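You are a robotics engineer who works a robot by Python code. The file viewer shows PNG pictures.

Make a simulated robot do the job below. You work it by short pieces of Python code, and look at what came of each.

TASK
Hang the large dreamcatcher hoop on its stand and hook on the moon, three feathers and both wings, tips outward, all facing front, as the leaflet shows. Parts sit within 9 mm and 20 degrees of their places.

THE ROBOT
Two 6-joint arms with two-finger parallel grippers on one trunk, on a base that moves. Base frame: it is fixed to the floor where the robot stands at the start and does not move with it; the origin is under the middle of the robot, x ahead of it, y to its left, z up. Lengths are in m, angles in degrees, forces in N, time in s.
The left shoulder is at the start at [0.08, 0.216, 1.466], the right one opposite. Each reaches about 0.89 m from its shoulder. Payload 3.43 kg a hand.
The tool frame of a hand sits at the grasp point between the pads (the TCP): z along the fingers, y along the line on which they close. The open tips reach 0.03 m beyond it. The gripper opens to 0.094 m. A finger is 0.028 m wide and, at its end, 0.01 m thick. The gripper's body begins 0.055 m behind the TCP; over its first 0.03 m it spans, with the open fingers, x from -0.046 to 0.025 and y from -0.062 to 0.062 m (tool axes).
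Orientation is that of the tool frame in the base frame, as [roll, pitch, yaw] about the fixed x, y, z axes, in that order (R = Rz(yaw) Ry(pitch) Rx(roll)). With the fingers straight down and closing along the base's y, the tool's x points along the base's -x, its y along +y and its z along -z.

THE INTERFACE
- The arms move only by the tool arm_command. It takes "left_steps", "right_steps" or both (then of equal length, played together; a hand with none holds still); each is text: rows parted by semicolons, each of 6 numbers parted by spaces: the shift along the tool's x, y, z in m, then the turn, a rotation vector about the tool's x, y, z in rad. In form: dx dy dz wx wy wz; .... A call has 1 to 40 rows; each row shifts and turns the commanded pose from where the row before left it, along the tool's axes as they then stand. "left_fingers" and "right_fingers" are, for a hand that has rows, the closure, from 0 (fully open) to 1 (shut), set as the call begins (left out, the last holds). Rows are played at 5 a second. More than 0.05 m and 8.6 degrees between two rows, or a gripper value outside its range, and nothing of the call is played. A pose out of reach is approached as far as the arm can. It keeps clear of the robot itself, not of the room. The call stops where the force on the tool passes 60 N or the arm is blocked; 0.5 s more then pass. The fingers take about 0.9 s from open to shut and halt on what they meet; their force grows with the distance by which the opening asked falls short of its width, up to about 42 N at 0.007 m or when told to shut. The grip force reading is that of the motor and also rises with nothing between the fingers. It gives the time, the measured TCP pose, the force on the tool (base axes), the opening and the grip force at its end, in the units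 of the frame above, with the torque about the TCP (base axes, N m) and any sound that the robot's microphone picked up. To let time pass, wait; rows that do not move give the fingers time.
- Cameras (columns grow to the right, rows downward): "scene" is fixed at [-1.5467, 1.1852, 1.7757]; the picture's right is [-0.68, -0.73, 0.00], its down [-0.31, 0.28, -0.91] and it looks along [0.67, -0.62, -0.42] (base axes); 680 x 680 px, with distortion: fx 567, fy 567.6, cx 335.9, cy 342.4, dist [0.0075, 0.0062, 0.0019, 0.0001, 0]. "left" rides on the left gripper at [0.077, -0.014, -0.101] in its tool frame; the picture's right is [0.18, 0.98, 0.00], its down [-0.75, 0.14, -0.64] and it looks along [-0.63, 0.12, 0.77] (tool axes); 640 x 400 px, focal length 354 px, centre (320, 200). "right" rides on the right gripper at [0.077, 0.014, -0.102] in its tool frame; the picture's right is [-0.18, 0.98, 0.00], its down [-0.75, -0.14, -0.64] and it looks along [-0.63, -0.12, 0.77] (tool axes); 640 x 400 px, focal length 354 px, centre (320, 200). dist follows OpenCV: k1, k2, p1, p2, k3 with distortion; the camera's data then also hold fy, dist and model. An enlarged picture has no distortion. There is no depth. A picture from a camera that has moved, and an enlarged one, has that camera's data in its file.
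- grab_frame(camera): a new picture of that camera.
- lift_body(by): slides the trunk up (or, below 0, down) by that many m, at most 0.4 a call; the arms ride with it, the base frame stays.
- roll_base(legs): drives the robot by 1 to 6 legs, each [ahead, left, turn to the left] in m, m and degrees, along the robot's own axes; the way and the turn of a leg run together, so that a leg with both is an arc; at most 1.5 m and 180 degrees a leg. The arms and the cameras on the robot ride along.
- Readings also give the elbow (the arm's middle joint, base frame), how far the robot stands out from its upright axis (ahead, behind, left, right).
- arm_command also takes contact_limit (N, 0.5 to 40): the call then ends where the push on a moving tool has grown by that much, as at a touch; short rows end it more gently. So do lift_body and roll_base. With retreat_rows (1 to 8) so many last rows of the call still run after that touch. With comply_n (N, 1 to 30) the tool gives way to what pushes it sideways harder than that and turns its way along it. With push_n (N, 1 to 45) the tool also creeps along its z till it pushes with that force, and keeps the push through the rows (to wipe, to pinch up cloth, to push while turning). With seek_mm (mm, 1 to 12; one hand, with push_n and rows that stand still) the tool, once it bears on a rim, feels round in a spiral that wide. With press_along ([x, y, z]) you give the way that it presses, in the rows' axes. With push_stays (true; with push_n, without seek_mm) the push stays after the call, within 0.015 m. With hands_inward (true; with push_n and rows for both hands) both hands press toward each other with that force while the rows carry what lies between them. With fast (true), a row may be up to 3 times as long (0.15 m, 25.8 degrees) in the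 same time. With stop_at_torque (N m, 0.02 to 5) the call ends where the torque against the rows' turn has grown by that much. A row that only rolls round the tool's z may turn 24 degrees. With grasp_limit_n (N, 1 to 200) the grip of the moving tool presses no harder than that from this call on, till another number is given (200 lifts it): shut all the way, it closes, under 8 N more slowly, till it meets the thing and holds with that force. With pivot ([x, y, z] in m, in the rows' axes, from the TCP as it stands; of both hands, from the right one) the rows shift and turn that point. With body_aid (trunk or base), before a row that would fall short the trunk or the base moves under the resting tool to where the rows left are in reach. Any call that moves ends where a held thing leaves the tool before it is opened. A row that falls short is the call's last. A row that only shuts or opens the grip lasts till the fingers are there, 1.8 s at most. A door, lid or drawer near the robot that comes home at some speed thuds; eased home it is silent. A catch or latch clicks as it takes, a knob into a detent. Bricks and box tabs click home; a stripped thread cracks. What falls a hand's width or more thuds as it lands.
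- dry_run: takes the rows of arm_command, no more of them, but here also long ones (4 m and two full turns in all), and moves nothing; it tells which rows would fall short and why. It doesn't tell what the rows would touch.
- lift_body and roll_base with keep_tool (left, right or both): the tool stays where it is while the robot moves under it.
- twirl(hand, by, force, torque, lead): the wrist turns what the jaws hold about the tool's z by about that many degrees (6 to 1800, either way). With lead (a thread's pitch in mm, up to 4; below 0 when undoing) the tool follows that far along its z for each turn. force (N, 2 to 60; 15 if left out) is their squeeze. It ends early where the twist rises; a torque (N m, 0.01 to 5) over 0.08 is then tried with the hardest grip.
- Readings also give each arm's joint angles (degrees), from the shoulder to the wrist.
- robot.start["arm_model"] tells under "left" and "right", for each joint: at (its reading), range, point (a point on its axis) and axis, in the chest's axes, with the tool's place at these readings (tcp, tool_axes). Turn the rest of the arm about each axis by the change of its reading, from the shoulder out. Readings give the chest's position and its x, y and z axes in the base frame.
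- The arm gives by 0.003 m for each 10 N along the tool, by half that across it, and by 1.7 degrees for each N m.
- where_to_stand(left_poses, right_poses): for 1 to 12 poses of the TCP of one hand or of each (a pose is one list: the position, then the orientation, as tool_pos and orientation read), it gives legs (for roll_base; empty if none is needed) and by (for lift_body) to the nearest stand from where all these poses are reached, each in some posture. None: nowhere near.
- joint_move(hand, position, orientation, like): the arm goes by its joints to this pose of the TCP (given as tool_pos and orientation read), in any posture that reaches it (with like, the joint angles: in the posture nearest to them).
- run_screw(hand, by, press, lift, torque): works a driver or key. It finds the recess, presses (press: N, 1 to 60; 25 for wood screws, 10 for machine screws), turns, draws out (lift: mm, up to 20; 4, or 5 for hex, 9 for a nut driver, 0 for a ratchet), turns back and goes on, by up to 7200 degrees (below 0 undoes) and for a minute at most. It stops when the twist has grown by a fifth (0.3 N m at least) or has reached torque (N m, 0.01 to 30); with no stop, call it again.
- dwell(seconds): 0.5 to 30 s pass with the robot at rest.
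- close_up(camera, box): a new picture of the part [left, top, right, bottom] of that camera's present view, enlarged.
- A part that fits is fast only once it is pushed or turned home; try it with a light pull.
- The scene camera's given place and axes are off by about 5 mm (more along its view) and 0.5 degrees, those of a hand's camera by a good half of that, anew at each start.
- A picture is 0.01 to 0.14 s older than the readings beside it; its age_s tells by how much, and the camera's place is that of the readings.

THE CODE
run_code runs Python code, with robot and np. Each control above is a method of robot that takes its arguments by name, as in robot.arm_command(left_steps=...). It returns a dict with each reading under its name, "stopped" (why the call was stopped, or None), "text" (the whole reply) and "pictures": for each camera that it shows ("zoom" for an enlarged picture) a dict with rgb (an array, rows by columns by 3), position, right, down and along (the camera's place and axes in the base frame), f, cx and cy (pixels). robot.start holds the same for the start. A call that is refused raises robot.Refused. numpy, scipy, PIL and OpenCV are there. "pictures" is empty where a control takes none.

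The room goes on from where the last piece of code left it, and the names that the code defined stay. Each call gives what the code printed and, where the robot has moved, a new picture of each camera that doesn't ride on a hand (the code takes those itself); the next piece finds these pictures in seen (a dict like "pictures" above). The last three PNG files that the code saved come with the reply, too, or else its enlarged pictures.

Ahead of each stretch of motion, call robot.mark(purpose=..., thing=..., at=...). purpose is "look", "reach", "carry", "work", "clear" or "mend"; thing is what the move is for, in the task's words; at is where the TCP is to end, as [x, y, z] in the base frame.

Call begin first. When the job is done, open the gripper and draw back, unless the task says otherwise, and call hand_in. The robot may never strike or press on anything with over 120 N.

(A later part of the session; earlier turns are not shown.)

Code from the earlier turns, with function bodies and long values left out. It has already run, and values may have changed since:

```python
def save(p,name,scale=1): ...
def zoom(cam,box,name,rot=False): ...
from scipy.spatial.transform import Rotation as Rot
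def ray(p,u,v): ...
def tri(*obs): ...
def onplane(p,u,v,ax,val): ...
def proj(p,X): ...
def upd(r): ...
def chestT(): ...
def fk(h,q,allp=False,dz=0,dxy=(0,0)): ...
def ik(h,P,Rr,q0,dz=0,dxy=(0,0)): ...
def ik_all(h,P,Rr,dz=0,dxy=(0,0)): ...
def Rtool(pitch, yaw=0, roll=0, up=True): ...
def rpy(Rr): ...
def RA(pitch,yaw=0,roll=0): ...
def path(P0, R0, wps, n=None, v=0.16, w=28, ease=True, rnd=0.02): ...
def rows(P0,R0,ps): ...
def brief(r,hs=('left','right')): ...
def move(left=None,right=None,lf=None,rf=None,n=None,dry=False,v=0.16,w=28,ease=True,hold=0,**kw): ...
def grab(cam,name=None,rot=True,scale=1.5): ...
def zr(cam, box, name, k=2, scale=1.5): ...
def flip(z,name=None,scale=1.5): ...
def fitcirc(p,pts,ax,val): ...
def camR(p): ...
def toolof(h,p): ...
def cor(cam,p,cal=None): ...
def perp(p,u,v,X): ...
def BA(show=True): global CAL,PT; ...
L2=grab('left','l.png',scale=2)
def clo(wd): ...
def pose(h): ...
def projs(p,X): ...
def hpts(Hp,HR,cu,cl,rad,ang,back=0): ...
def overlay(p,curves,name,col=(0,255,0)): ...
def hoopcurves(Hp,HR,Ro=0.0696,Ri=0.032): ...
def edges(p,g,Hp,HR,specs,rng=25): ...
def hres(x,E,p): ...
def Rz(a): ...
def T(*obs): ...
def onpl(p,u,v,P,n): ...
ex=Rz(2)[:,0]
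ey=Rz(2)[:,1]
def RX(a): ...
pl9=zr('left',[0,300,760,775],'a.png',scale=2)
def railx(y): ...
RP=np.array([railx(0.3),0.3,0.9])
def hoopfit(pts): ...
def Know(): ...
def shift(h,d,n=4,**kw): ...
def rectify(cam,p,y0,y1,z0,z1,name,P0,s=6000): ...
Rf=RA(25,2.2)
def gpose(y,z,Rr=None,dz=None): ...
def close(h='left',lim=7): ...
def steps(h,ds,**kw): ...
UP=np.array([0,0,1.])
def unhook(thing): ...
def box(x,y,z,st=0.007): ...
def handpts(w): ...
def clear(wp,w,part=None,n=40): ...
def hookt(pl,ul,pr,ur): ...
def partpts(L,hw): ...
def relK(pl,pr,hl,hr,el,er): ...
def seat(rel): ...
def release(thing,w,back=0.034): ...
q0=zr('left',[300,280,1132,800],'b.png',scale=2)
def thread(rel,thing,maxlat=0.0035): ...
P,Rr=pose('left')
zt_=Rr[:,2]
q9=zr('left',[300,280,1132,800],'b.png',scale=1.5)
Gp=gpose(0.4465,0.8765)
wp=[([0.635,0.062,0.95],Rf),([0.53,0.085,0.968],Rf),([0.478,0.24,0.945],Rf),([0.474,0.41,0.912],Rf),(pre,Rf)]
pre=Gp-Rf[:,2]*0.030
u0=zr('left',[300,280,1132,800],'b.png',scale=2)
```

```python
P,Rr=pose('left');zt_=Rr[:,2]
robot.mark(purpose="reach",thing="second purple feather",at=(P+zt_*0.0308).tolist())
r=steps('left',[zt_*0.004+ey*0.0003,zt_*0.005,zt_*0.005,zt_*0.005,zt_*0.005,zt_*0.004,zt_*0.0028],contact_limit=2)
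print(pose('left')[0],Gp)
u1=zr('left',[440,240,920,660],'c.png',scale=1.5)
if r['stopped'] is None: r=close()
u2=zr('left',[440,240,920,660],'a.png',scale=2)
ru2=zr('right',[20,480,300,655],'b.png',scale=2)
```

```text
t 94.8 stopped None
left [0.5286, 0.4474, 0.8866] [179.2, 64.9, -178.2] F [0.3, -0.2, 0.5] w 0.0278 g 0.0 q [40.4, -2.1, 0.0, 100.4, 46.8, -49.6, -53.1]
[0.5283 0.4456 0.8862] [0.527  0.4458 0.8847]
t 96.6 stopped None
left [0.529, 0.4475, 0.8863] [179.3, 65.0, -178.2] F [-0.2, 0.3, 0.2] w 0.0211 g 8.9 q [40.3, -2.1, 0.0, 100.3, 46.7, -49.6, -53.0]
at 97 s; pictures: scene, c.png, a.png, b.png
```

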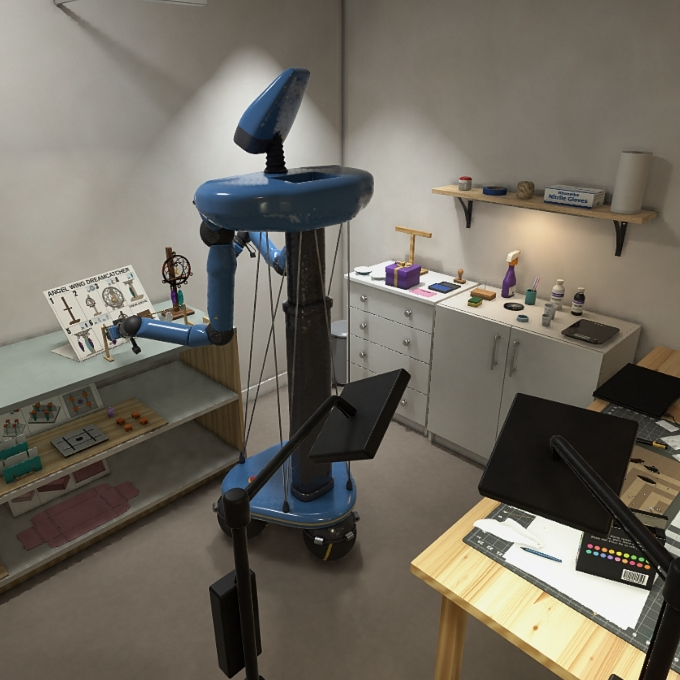

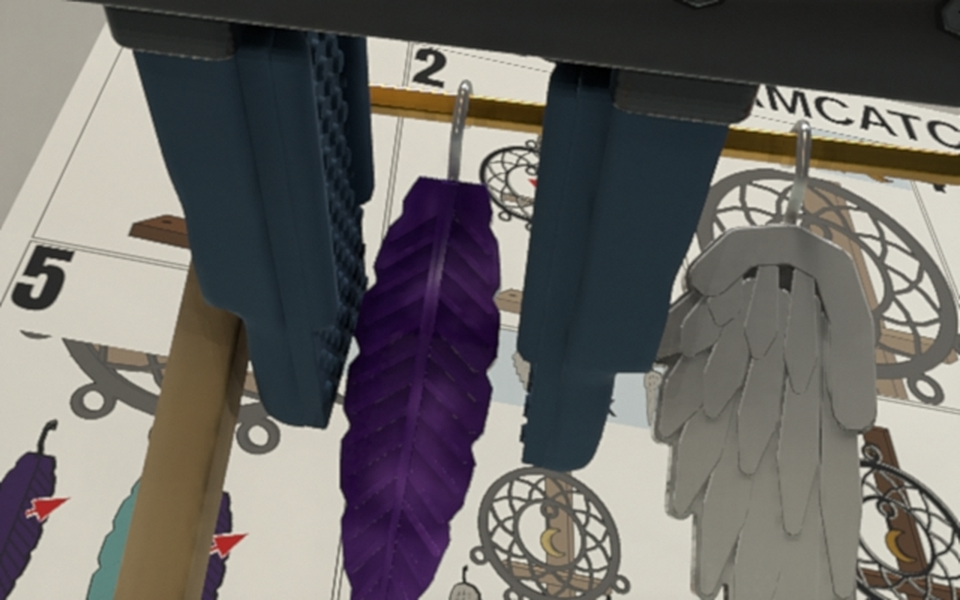

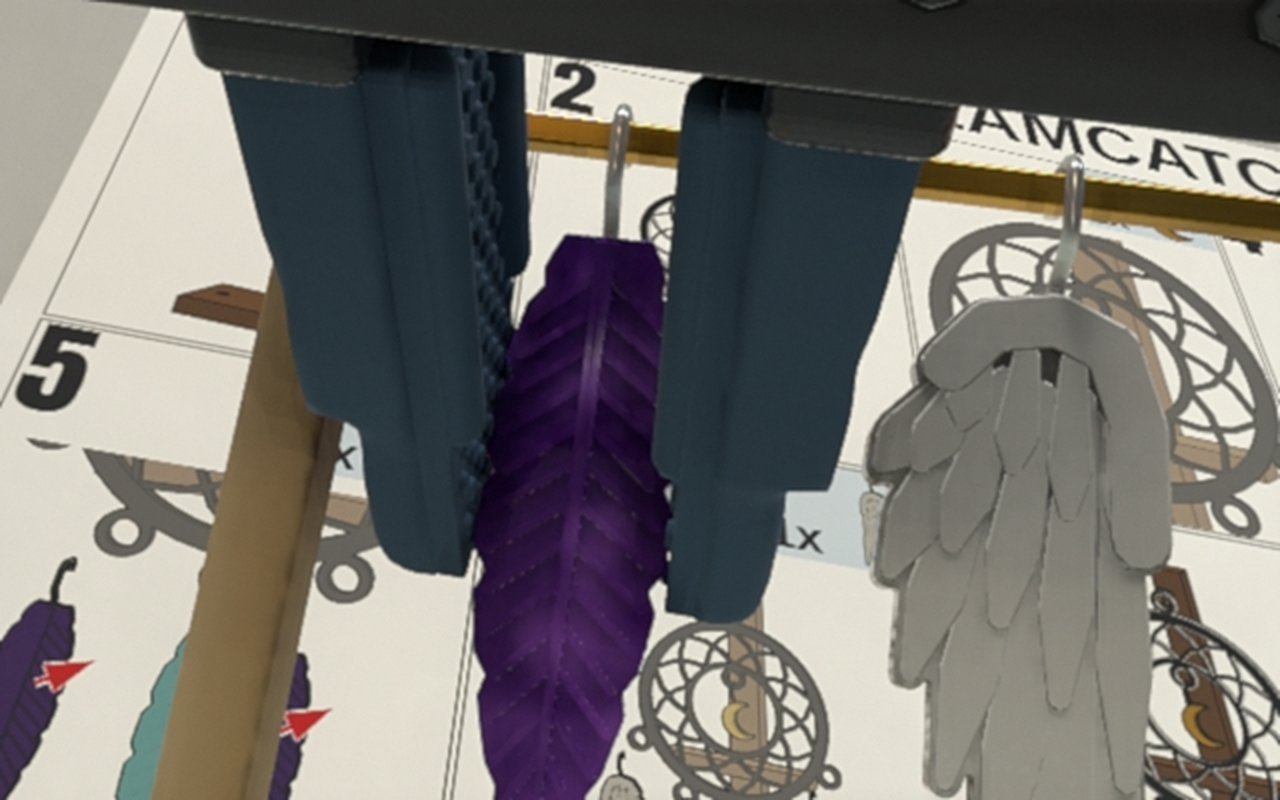

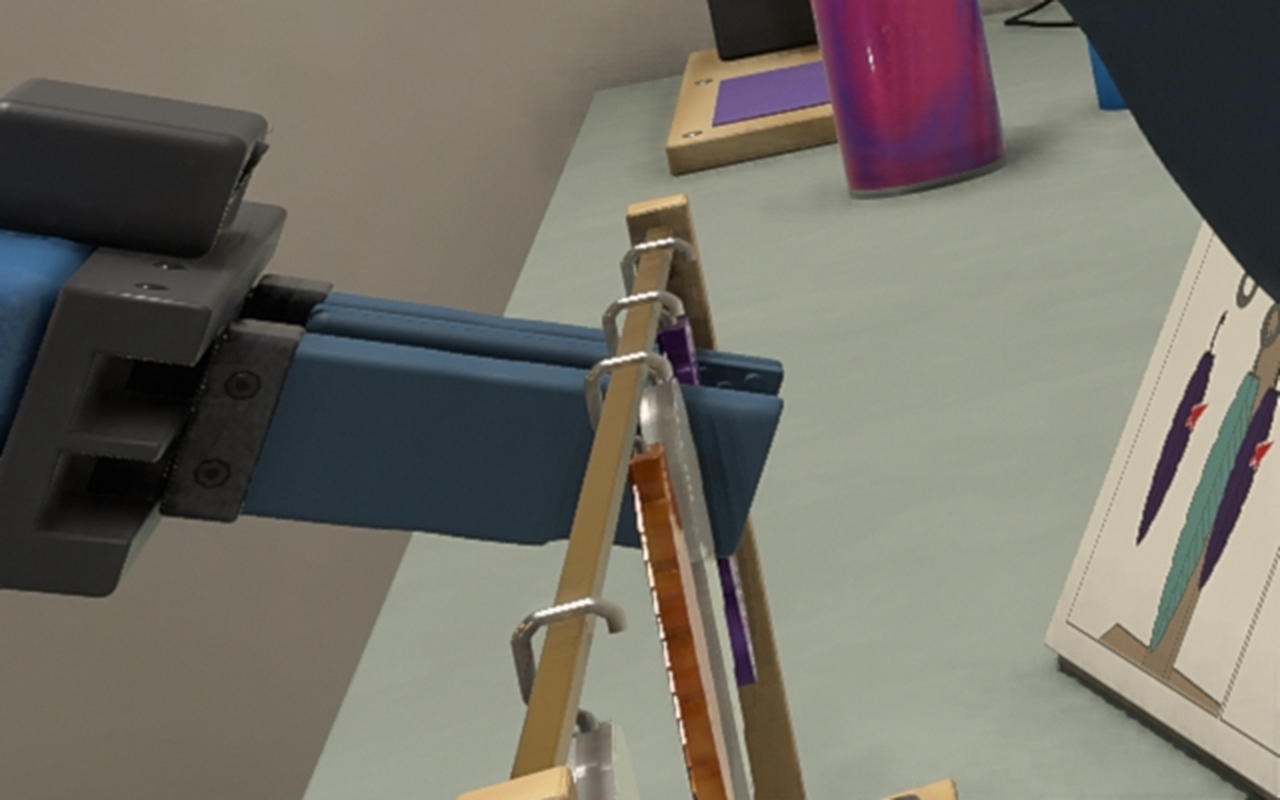

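```python
r=unhook("second purple feather")
u3=zr('left',[440,240,920,660],'a.png',scale=2)
ru3=zr('right',[20,480,300,655],'b.png',scale=2)
rh3=zr('right',[470,460,710,610],'c.png',scale=2)
```

```text
t 98.6 stopped None
left [0.5085, 0.4472, 0.8926] [179.4, 64.9, -178.2] F [0.0, 0.2, -0.1] w 0.0211 g 8.9 q [42.4, -4.3, 0.0, 104.0, 47.3, -52.1, -53.5]
[-0.0202  0.0001  0.0079]
at 99 s; pictures: scene, a.png, b.png, c.png
```

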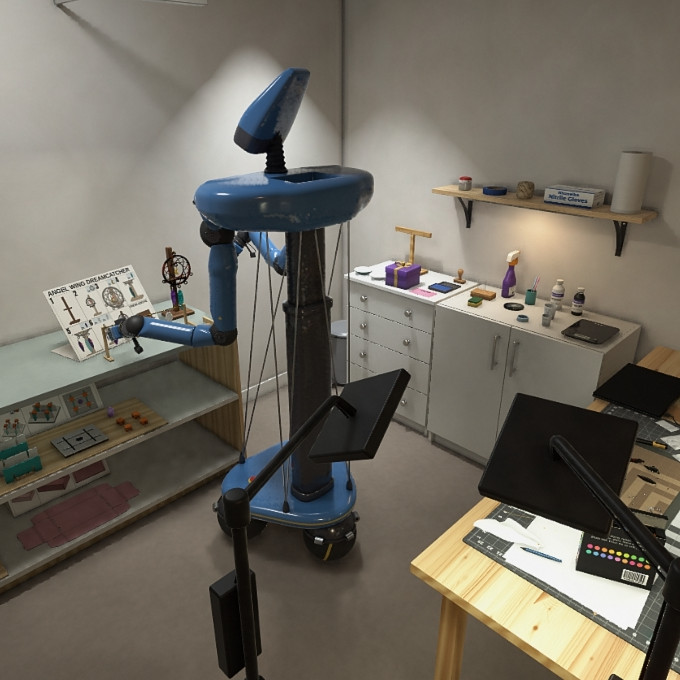

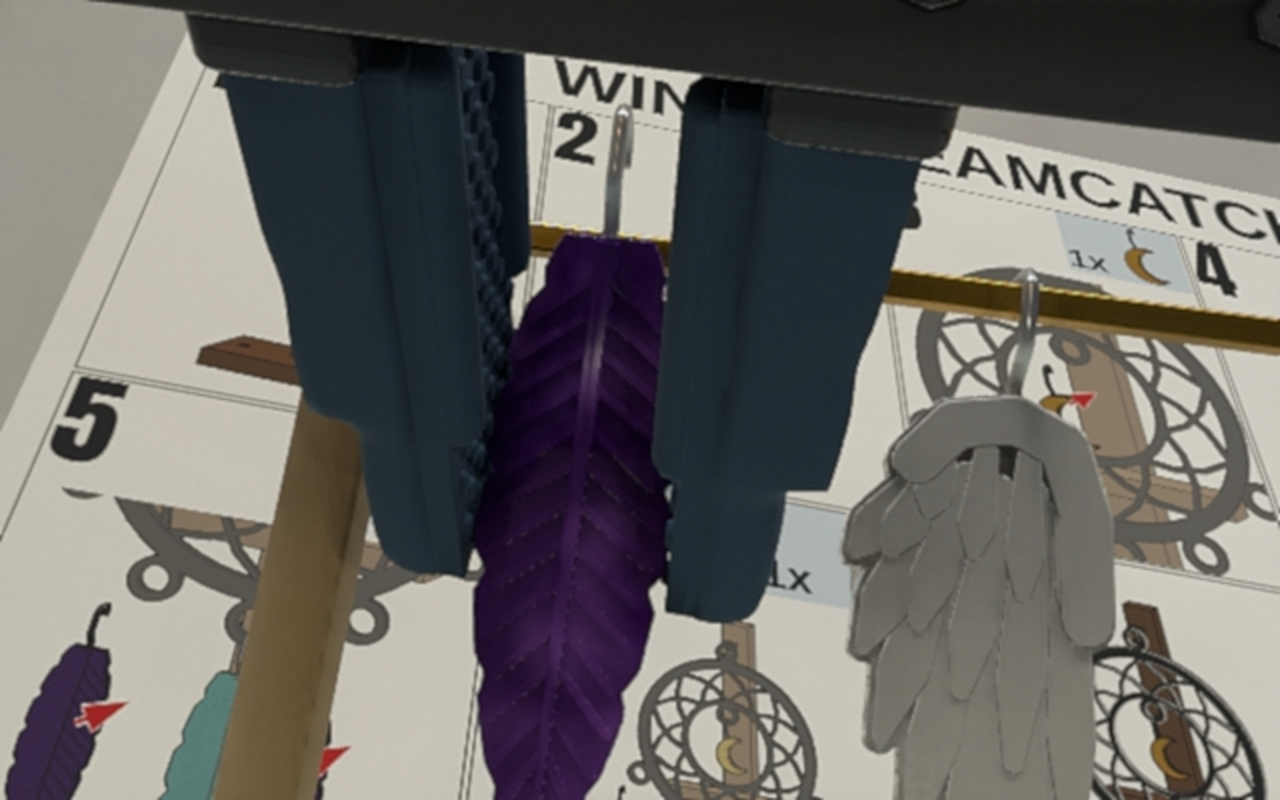

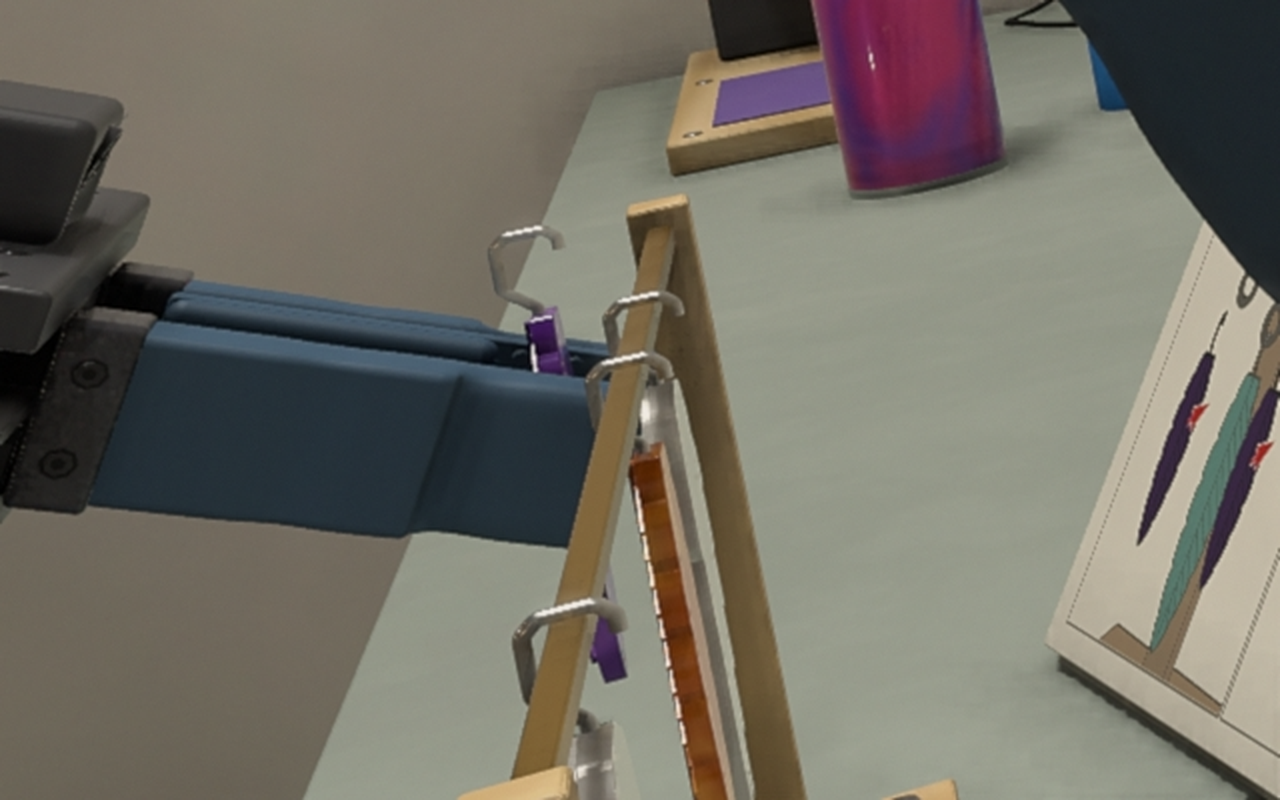

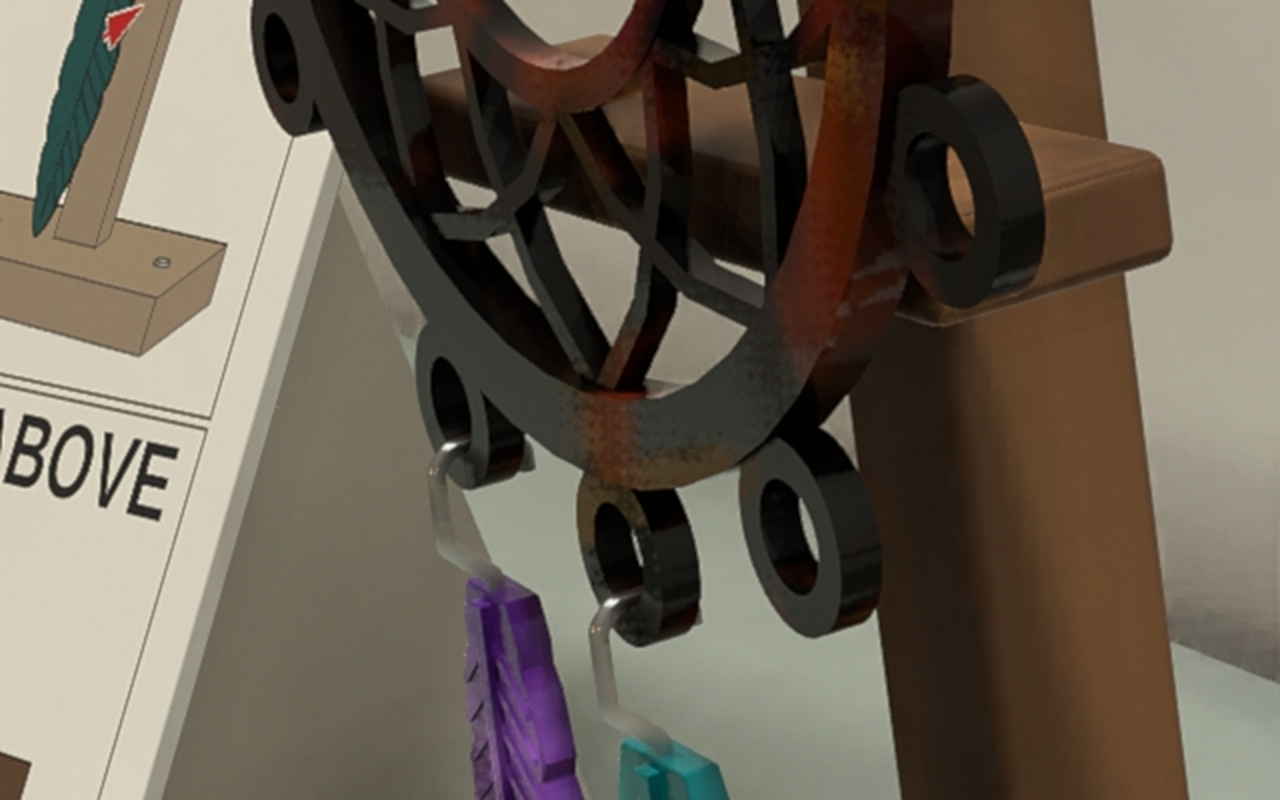

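```python
K_t=hookt(u3,(624,114),ru3,(503,238));print(K_t)
E=T(('left',q9,764,137),('right',rh3,788,537));print(E)
Pc,Rc=pose('left')
Rt=Rot.from_rotvec(ex*np.radians(-2.5)).as_matrix()@Rc
Ppre=E[0]+UP*0.0013-ex*0.018-Rt@K_t;print(Ppre)
wp=[([0.482,0.43,0.908],Rc),([0.472,0.25,0.93],Rc),([0.495,0.07,0.935],Rt),([0.59,0.010,0.93],Rt),([0.67,0.002,0.917],Rt),(Ppre,Rt)]
clear(wp,0.021,partpts(0.085,0.011))
move(left=wp,dry=True)
```

```text
hook corner (array([0.523 , 0.448 , 0.9247]), [0.0006, 0.0006])
[-0.0353  0.0018  0.0028]
(array([0.7522, 0.0043, 0.9377]), [0.0003, 0.0003])
[ 0.7169 -0.0001  0.9083]
('fing', 'postL') (np.float64(0.0039), [0.507, 0.445, 0.894])
('fing', 'rail') (np.float64(0.0), [0.507, 0.445, 0.894])
('part', 'postL') (np.float64(0.0151), [0.507, 0.445, 0.894])
('part', 'rail') (np.float64(0.0082), [0.507, 0.445, 0.894])
('fing', 'hoop') (np.float64(0.008), [0.717, -0.0, 0.908])
('part', 'hoop') (np.float64(0.0097), [0.717, -0.0, 0.908])
26 left hand would fall short: row 7, 8, 9, 10 (row 7: the arm would meet the robot's body; short by 0.017 m and 0.0 degrees; another posture of the arm reaches the last pose; with body_aid the robot looks for a place from which the rows are in reach)
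at 99 s; pictures: scene
```

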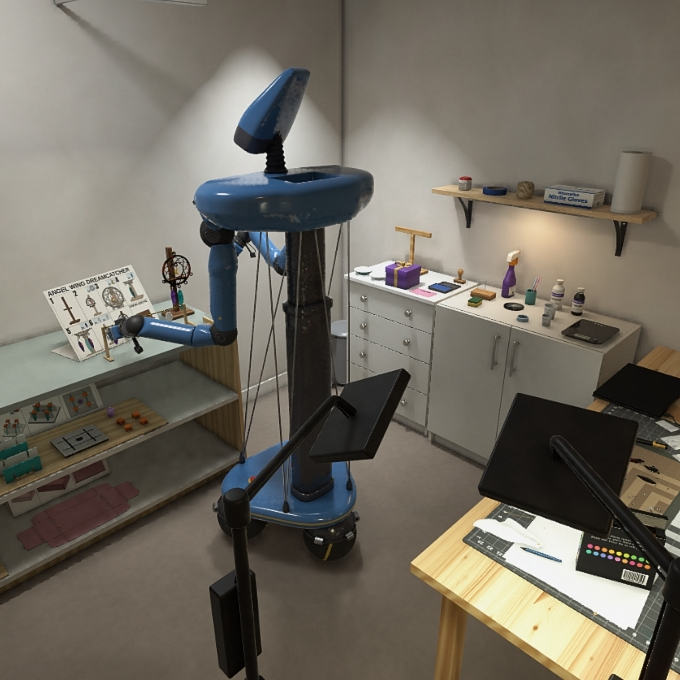

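```python
wp=[([0.485,0.43,0.91],Rc),([0.487,0.26,0.95],Rc),([0.505,0.075,0.95],Rt),([0.59,0.012,0.935],Rt),([0.67,0.001,0.918],Rt),(Ppre,Rt)]
clear(wp,0.021,partpts(0.085,0.011))
def ok(wp,n):
    P,Rr=pose('left');t=robot.dry_run(left_steps=rows(P,Rr,path(P,Rr,wp,n)))['text'];print(t);return 'every row' in t
if ok(wp,27):
    robot.mark(purpose="carry",thing="second purple feather",at=Ppre.tolist())
    r=move(left=wp,n=27)
    u4=zr('left',[440,240,920,540],'a.png',scale=2)
    ru4=zr('right',[470,490,710,640],'b.png',scale=2)
```

```text
('fing', 'postL') (np.float64(0.0039), [0.508, 0.445, 0.895])
('fing', 'rail') (np.float64(0.0), [0.508, 0.445, 0.895])
('part', 'postL') (np.float64(0.0151), [0.508, 0.445, 0.895])
('part', 'rail') (np.float64(0.0081), [0.508, 0.445, 0.895])
('fing', 'hoop') (np.float64(0.008), [0.717, -0.0, 0.908])
('part', 'hoop') (np.float64(0.0097), [0.717, -0.0, 0.908])
every row is in reach
t 104.4 stopped None
left [0.7163, -0.0003, 0.9073] [-174.5, 64.8, -172.9] F [0.3, -0.5, -0.4] w 0.0211 g 9.2 q [-26.0, 24.0, 0.0, 69.9, -40.7, -39.1, 48.5]
at 104 s; pictures: scene, a.png, b.png
```

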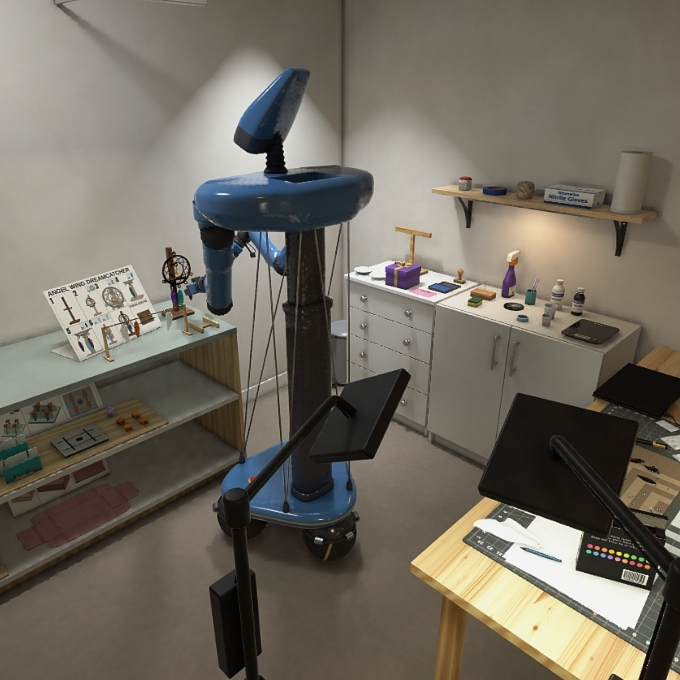

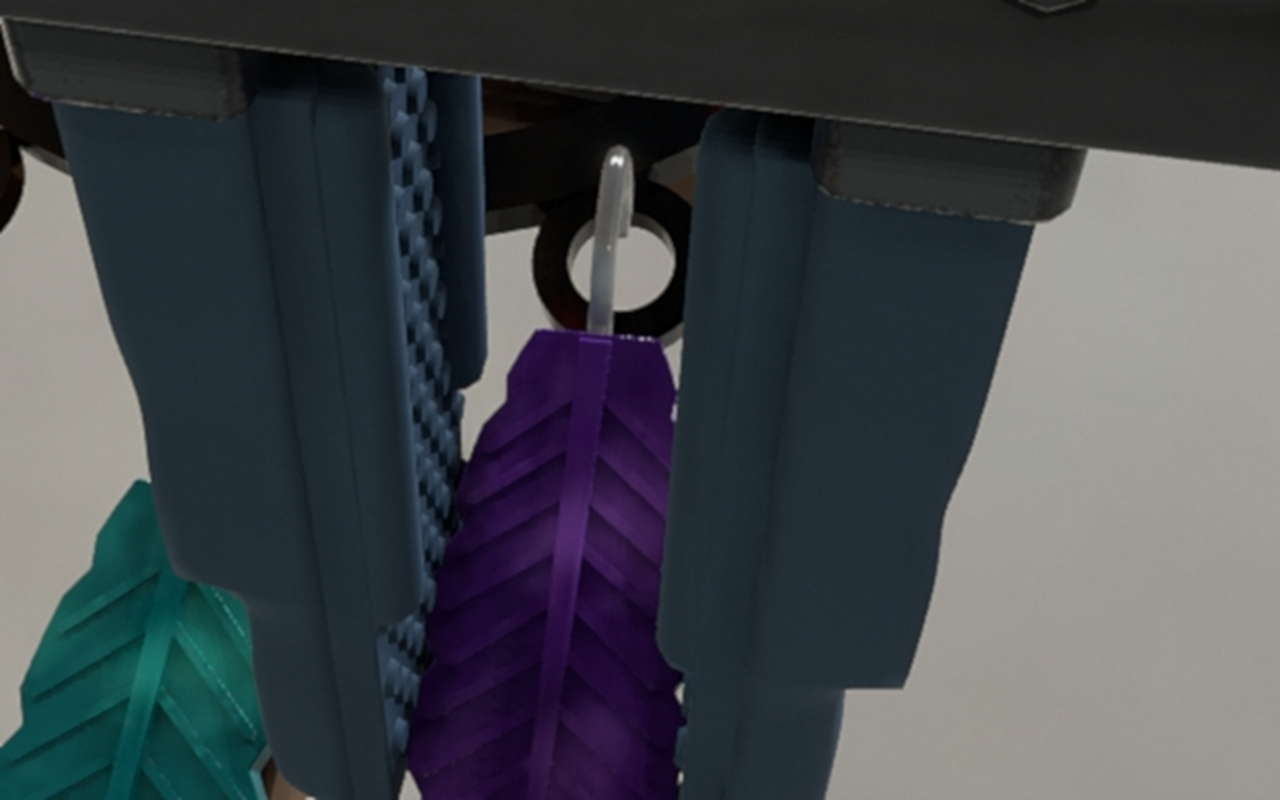

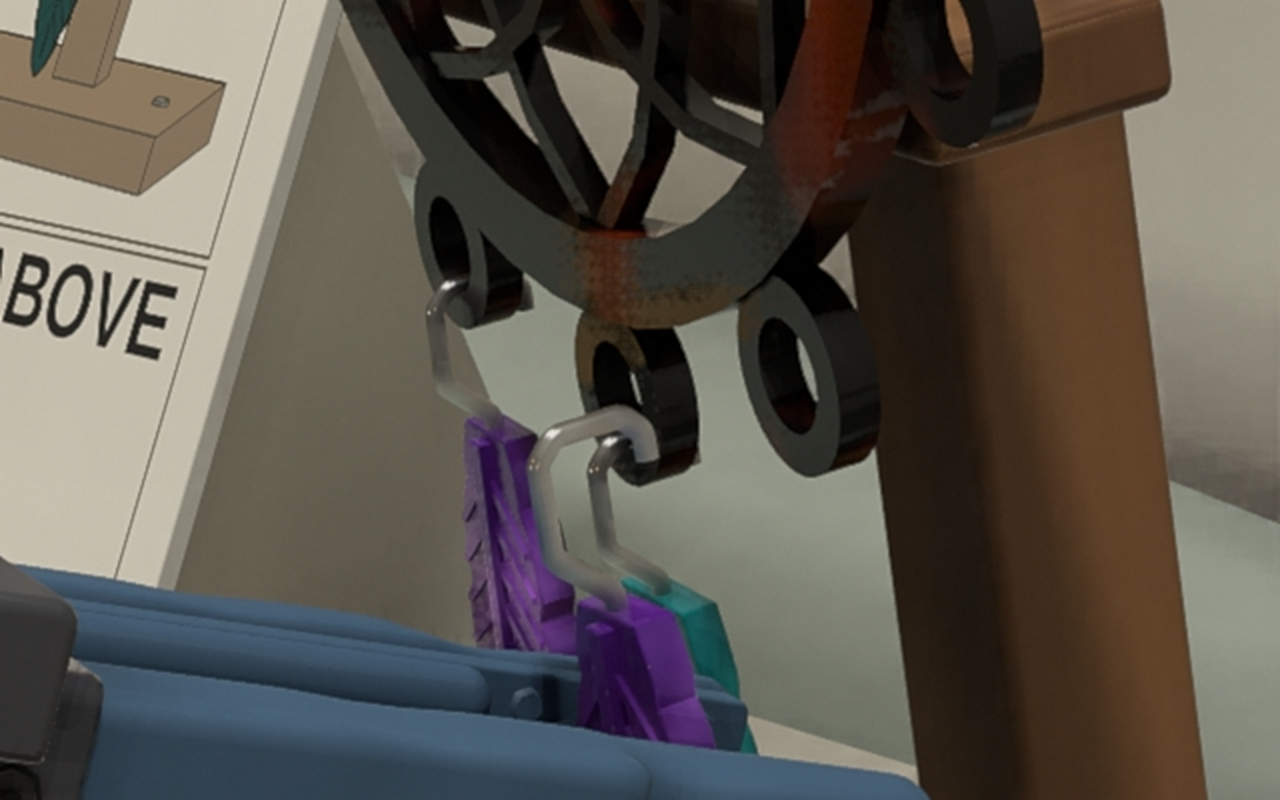

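```python
rel=relK(u4,ru4,(619,158),(555,438),(621,261),(787,376))
r=thread(rel,"second purple feather")
u5=zr('left',[360,240,920,660],'a.png',scale=2)
ru5=zr('right',[470,490,710,640],'b.png',scale=2)
```

```text
hook (array([0.7304, 0.0022, 0.9391]), [0.0004, 0.0004]) eye (array([0.752 , 0.0033, 0.938 ]), [0.0005, 0.0005]) K rel (along,left,up) mm [-18.6  -0.4   1.2]
[0.0214 0.0011 0.    ] [-0.      0.0004  0.    ]
t 106.5 stopped None
left [0.7372, 0.0002, 0.9076] [-174.5, 64.8, -172.9] F [-0.7, -0.4, -0.6] w 0.0208 g 8.8 q [-24.9, 27.6, 0.0, 64.3, -41.2, -36.8, 49.2]
at 106 s; pictures: scene, a.png, b.png
```

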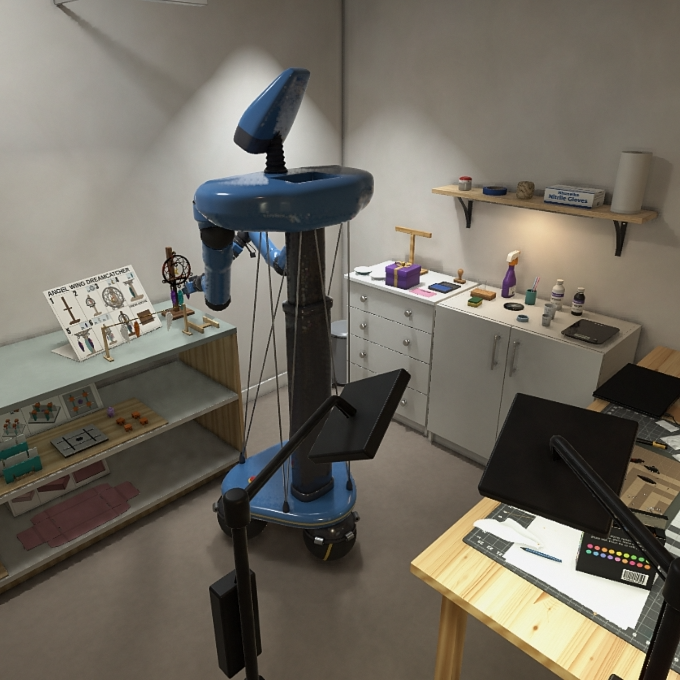

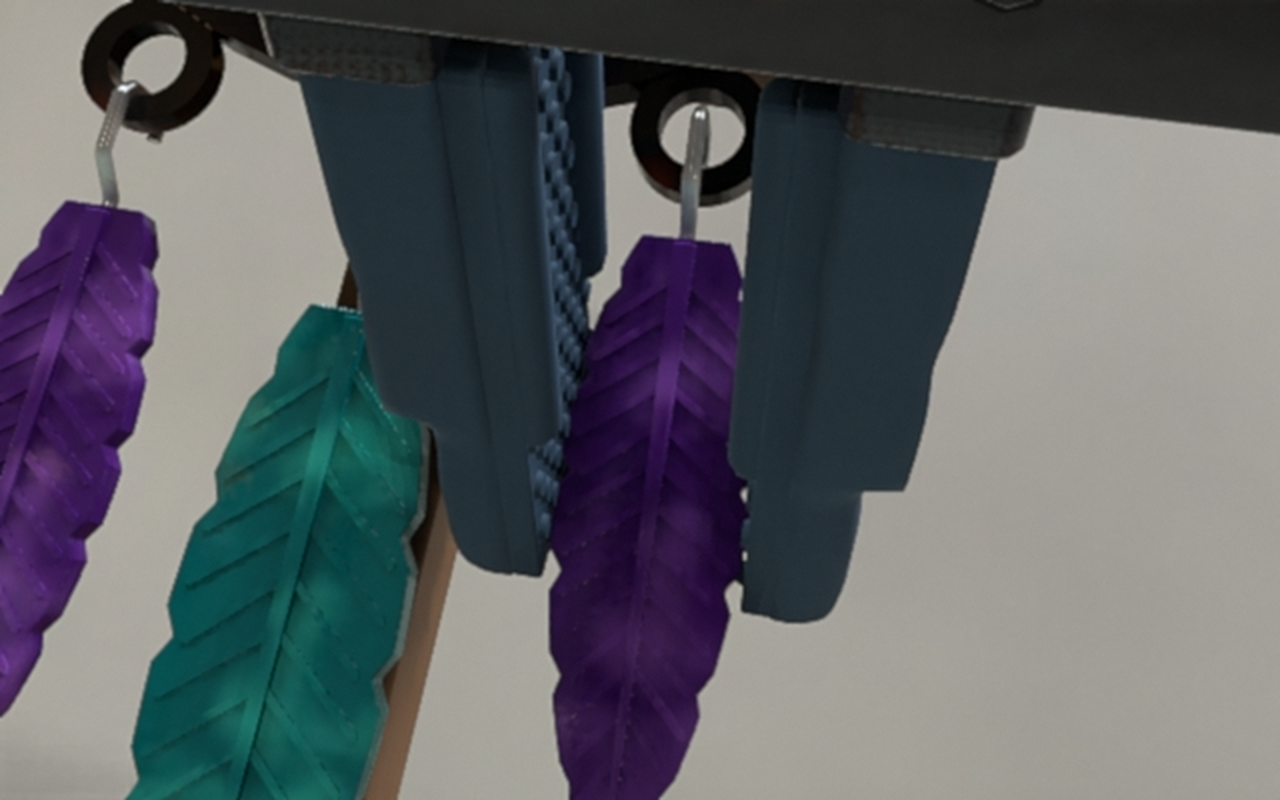

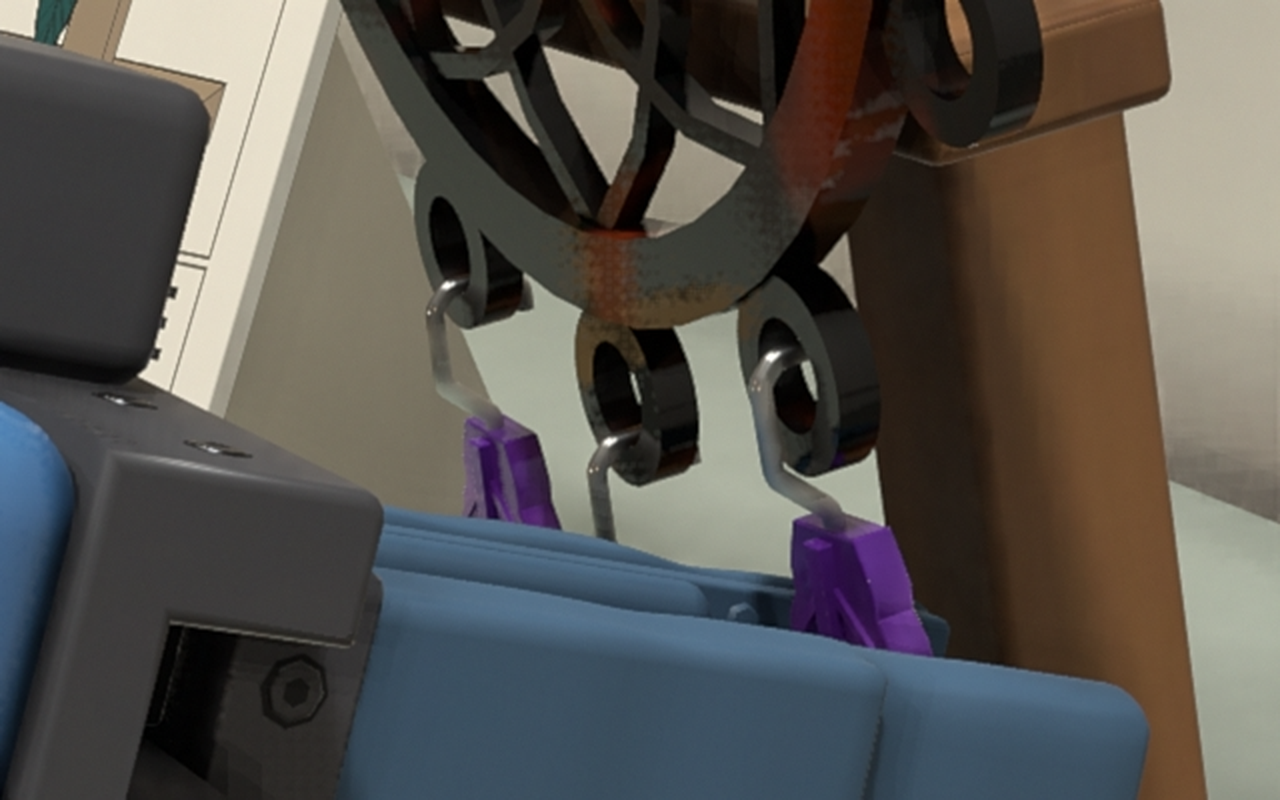

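```python
rel=relK(u5,ru5,(700,115),(775,360),(702,128),(787,376))
r=seat(rel)
ru6=zr('right',[470,490,710,640],'b.png',scale=1.5)
P,Rr=pose('left')
robot.mark(purpose="clear",thing="second purple feather",at=(P-Rr[:,2]*0.034).tolist())
r=upd(robot.arm_command(left_steps='0 0 0 0 0 0',left_fingers=clo(0.032)));brief(r,('left',))
u7=zr('left',[360,240,920,660],'a.png',scale=2)
ru7=zr('right',[470,490,710,640],'c.png',scale=2)
```

```text
hook (array([0.7513, 0.0038, 0.9396]), [0.0003, 0.0003]) eye (array([0.7519, 0.0033, 0.9382]), [0.0002, 0.0002]) K rel (along,left,up) mm [2.4 0.5 1.4]
[ 0.     -0.0002 -0.0044]
t 107.7 stopped None
left [0.7357, 0.0011, 0.9034] [-174.6, 64.8, -172.9] F [-0.6, 0.4, 0.0] w 0.0208 g 9.1 q [-24.9, 27.6, 0.0, 63.5, -41.9, -36.2, 50.1]
t 108.5 stopped None
left [0.737, -0.0009, 0.9041] [-174.6, 64.8, -172.9] F [0.4, -0.4, -0.3] w 0.032 g 0.0 q [-24.9, 27.6, 0.0, 63.5, -41.8, -36.3, 50.0]
at 109 s; pictures: scene, b.png, a.png, c.png
```

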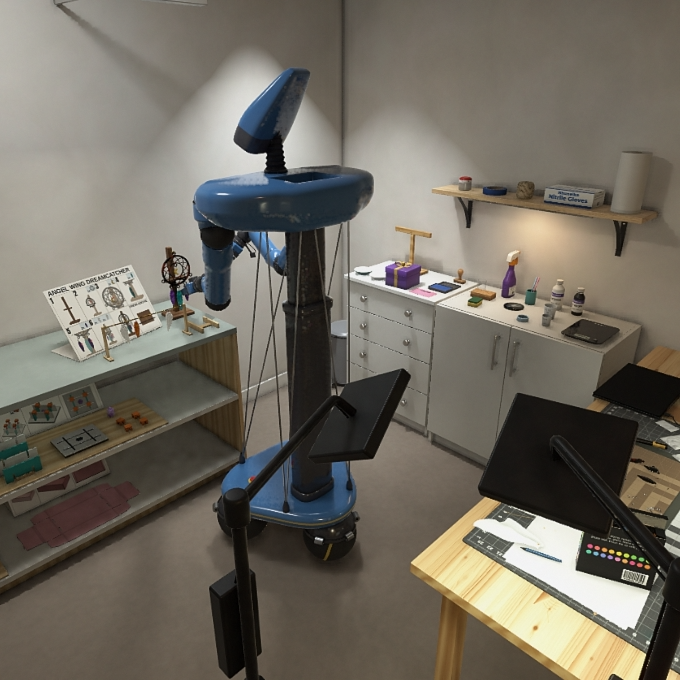

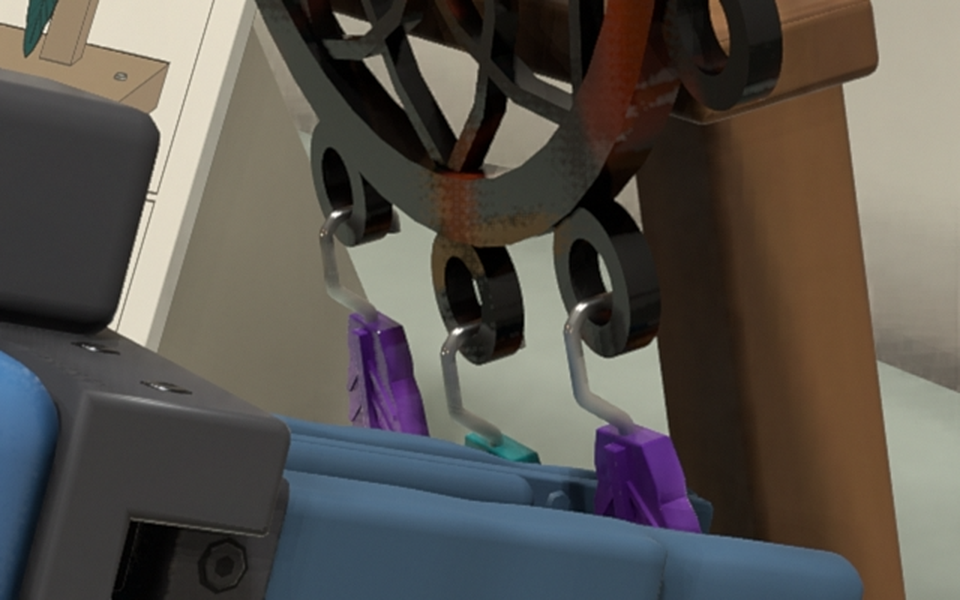

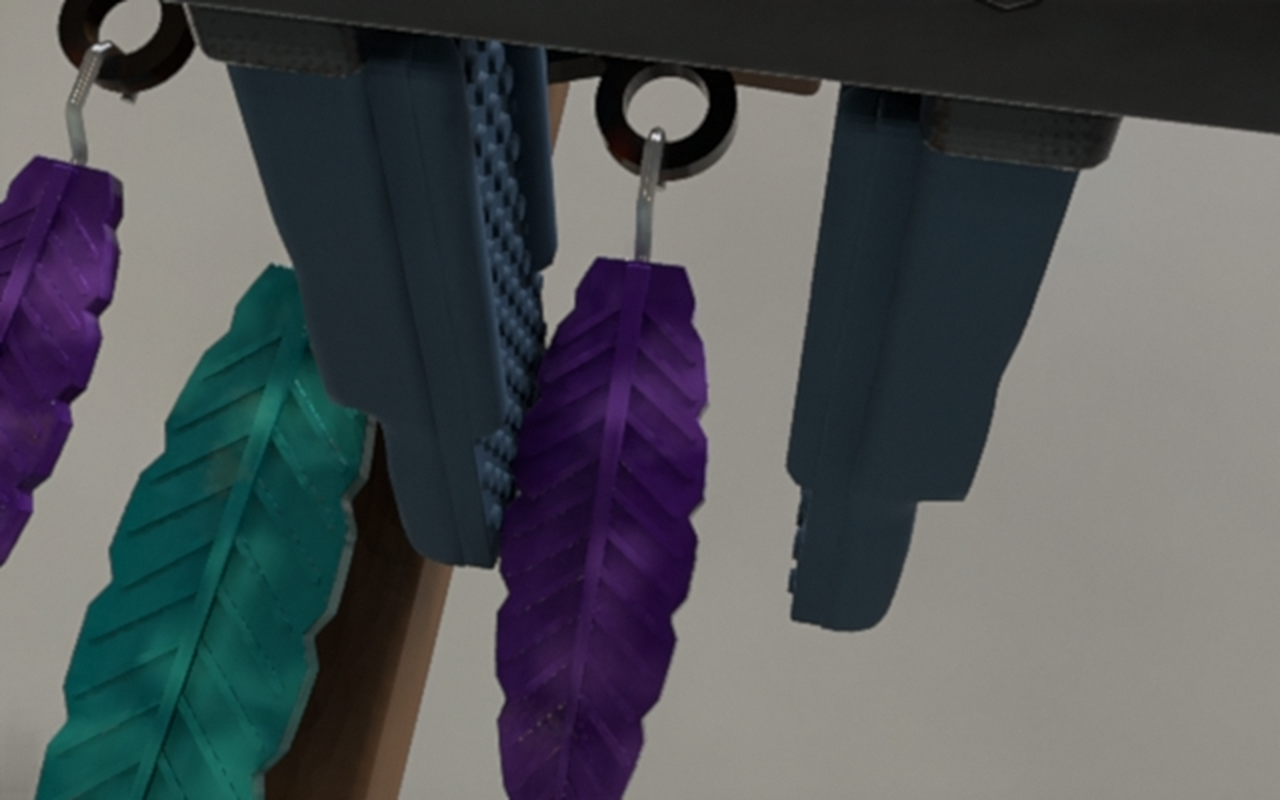

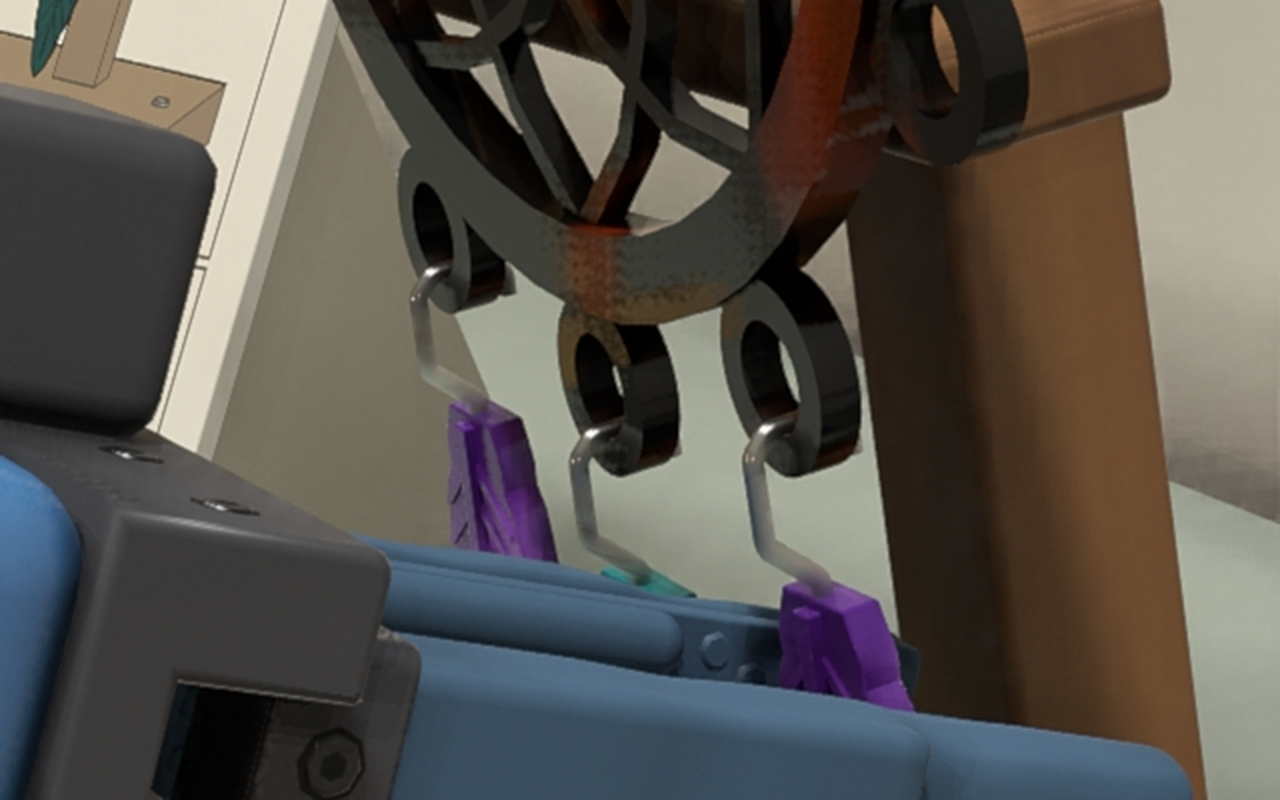

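```python
P,Rr=pose('left');zt_=Rr[:,2]
r=steps('left',[ey*0.0018,ey*0.0010-zt_*0.001,-zt_*0.004,-zt_*0.006,-zt_*0.007,-zt_*0.008,-zt_*0.007],contact_limit=2)
u8=zr('left',[200,260,1064,800],'a.png',scale=2)
ru8=zr('right',[420,430,900,800],'b.png',scale=2)
print('shelf edge',[onplane(cor('left',flip(L2,None,2)),u,v,2,0.7815) for u,v in[(0,712),(200,741),(440,778)]])
rectify('left',q0,0.17,0.23,0.812,0.922,'c.png',RP-0.002*ex,s=8000)
```

```text
t 111.2 stopped None
left [0.7063, 0.0031, 0.9172] [-174.5, 64.8, -172.8] F [-0.5, -0.4, 0.7] w 0.032 g 0.2 q [-26.2, 22.1, 0.0, 74.8, -38.5, -41.6, 45.7]
shelf edge [array([0.445 , 0.4989, 0.7815]), array([0.4505, 0.44  , 0.7815]), array([0.4562, 0.3703, 0.7815])]
at 111 s; pictures: scene, a.png, b.png, c.png
```

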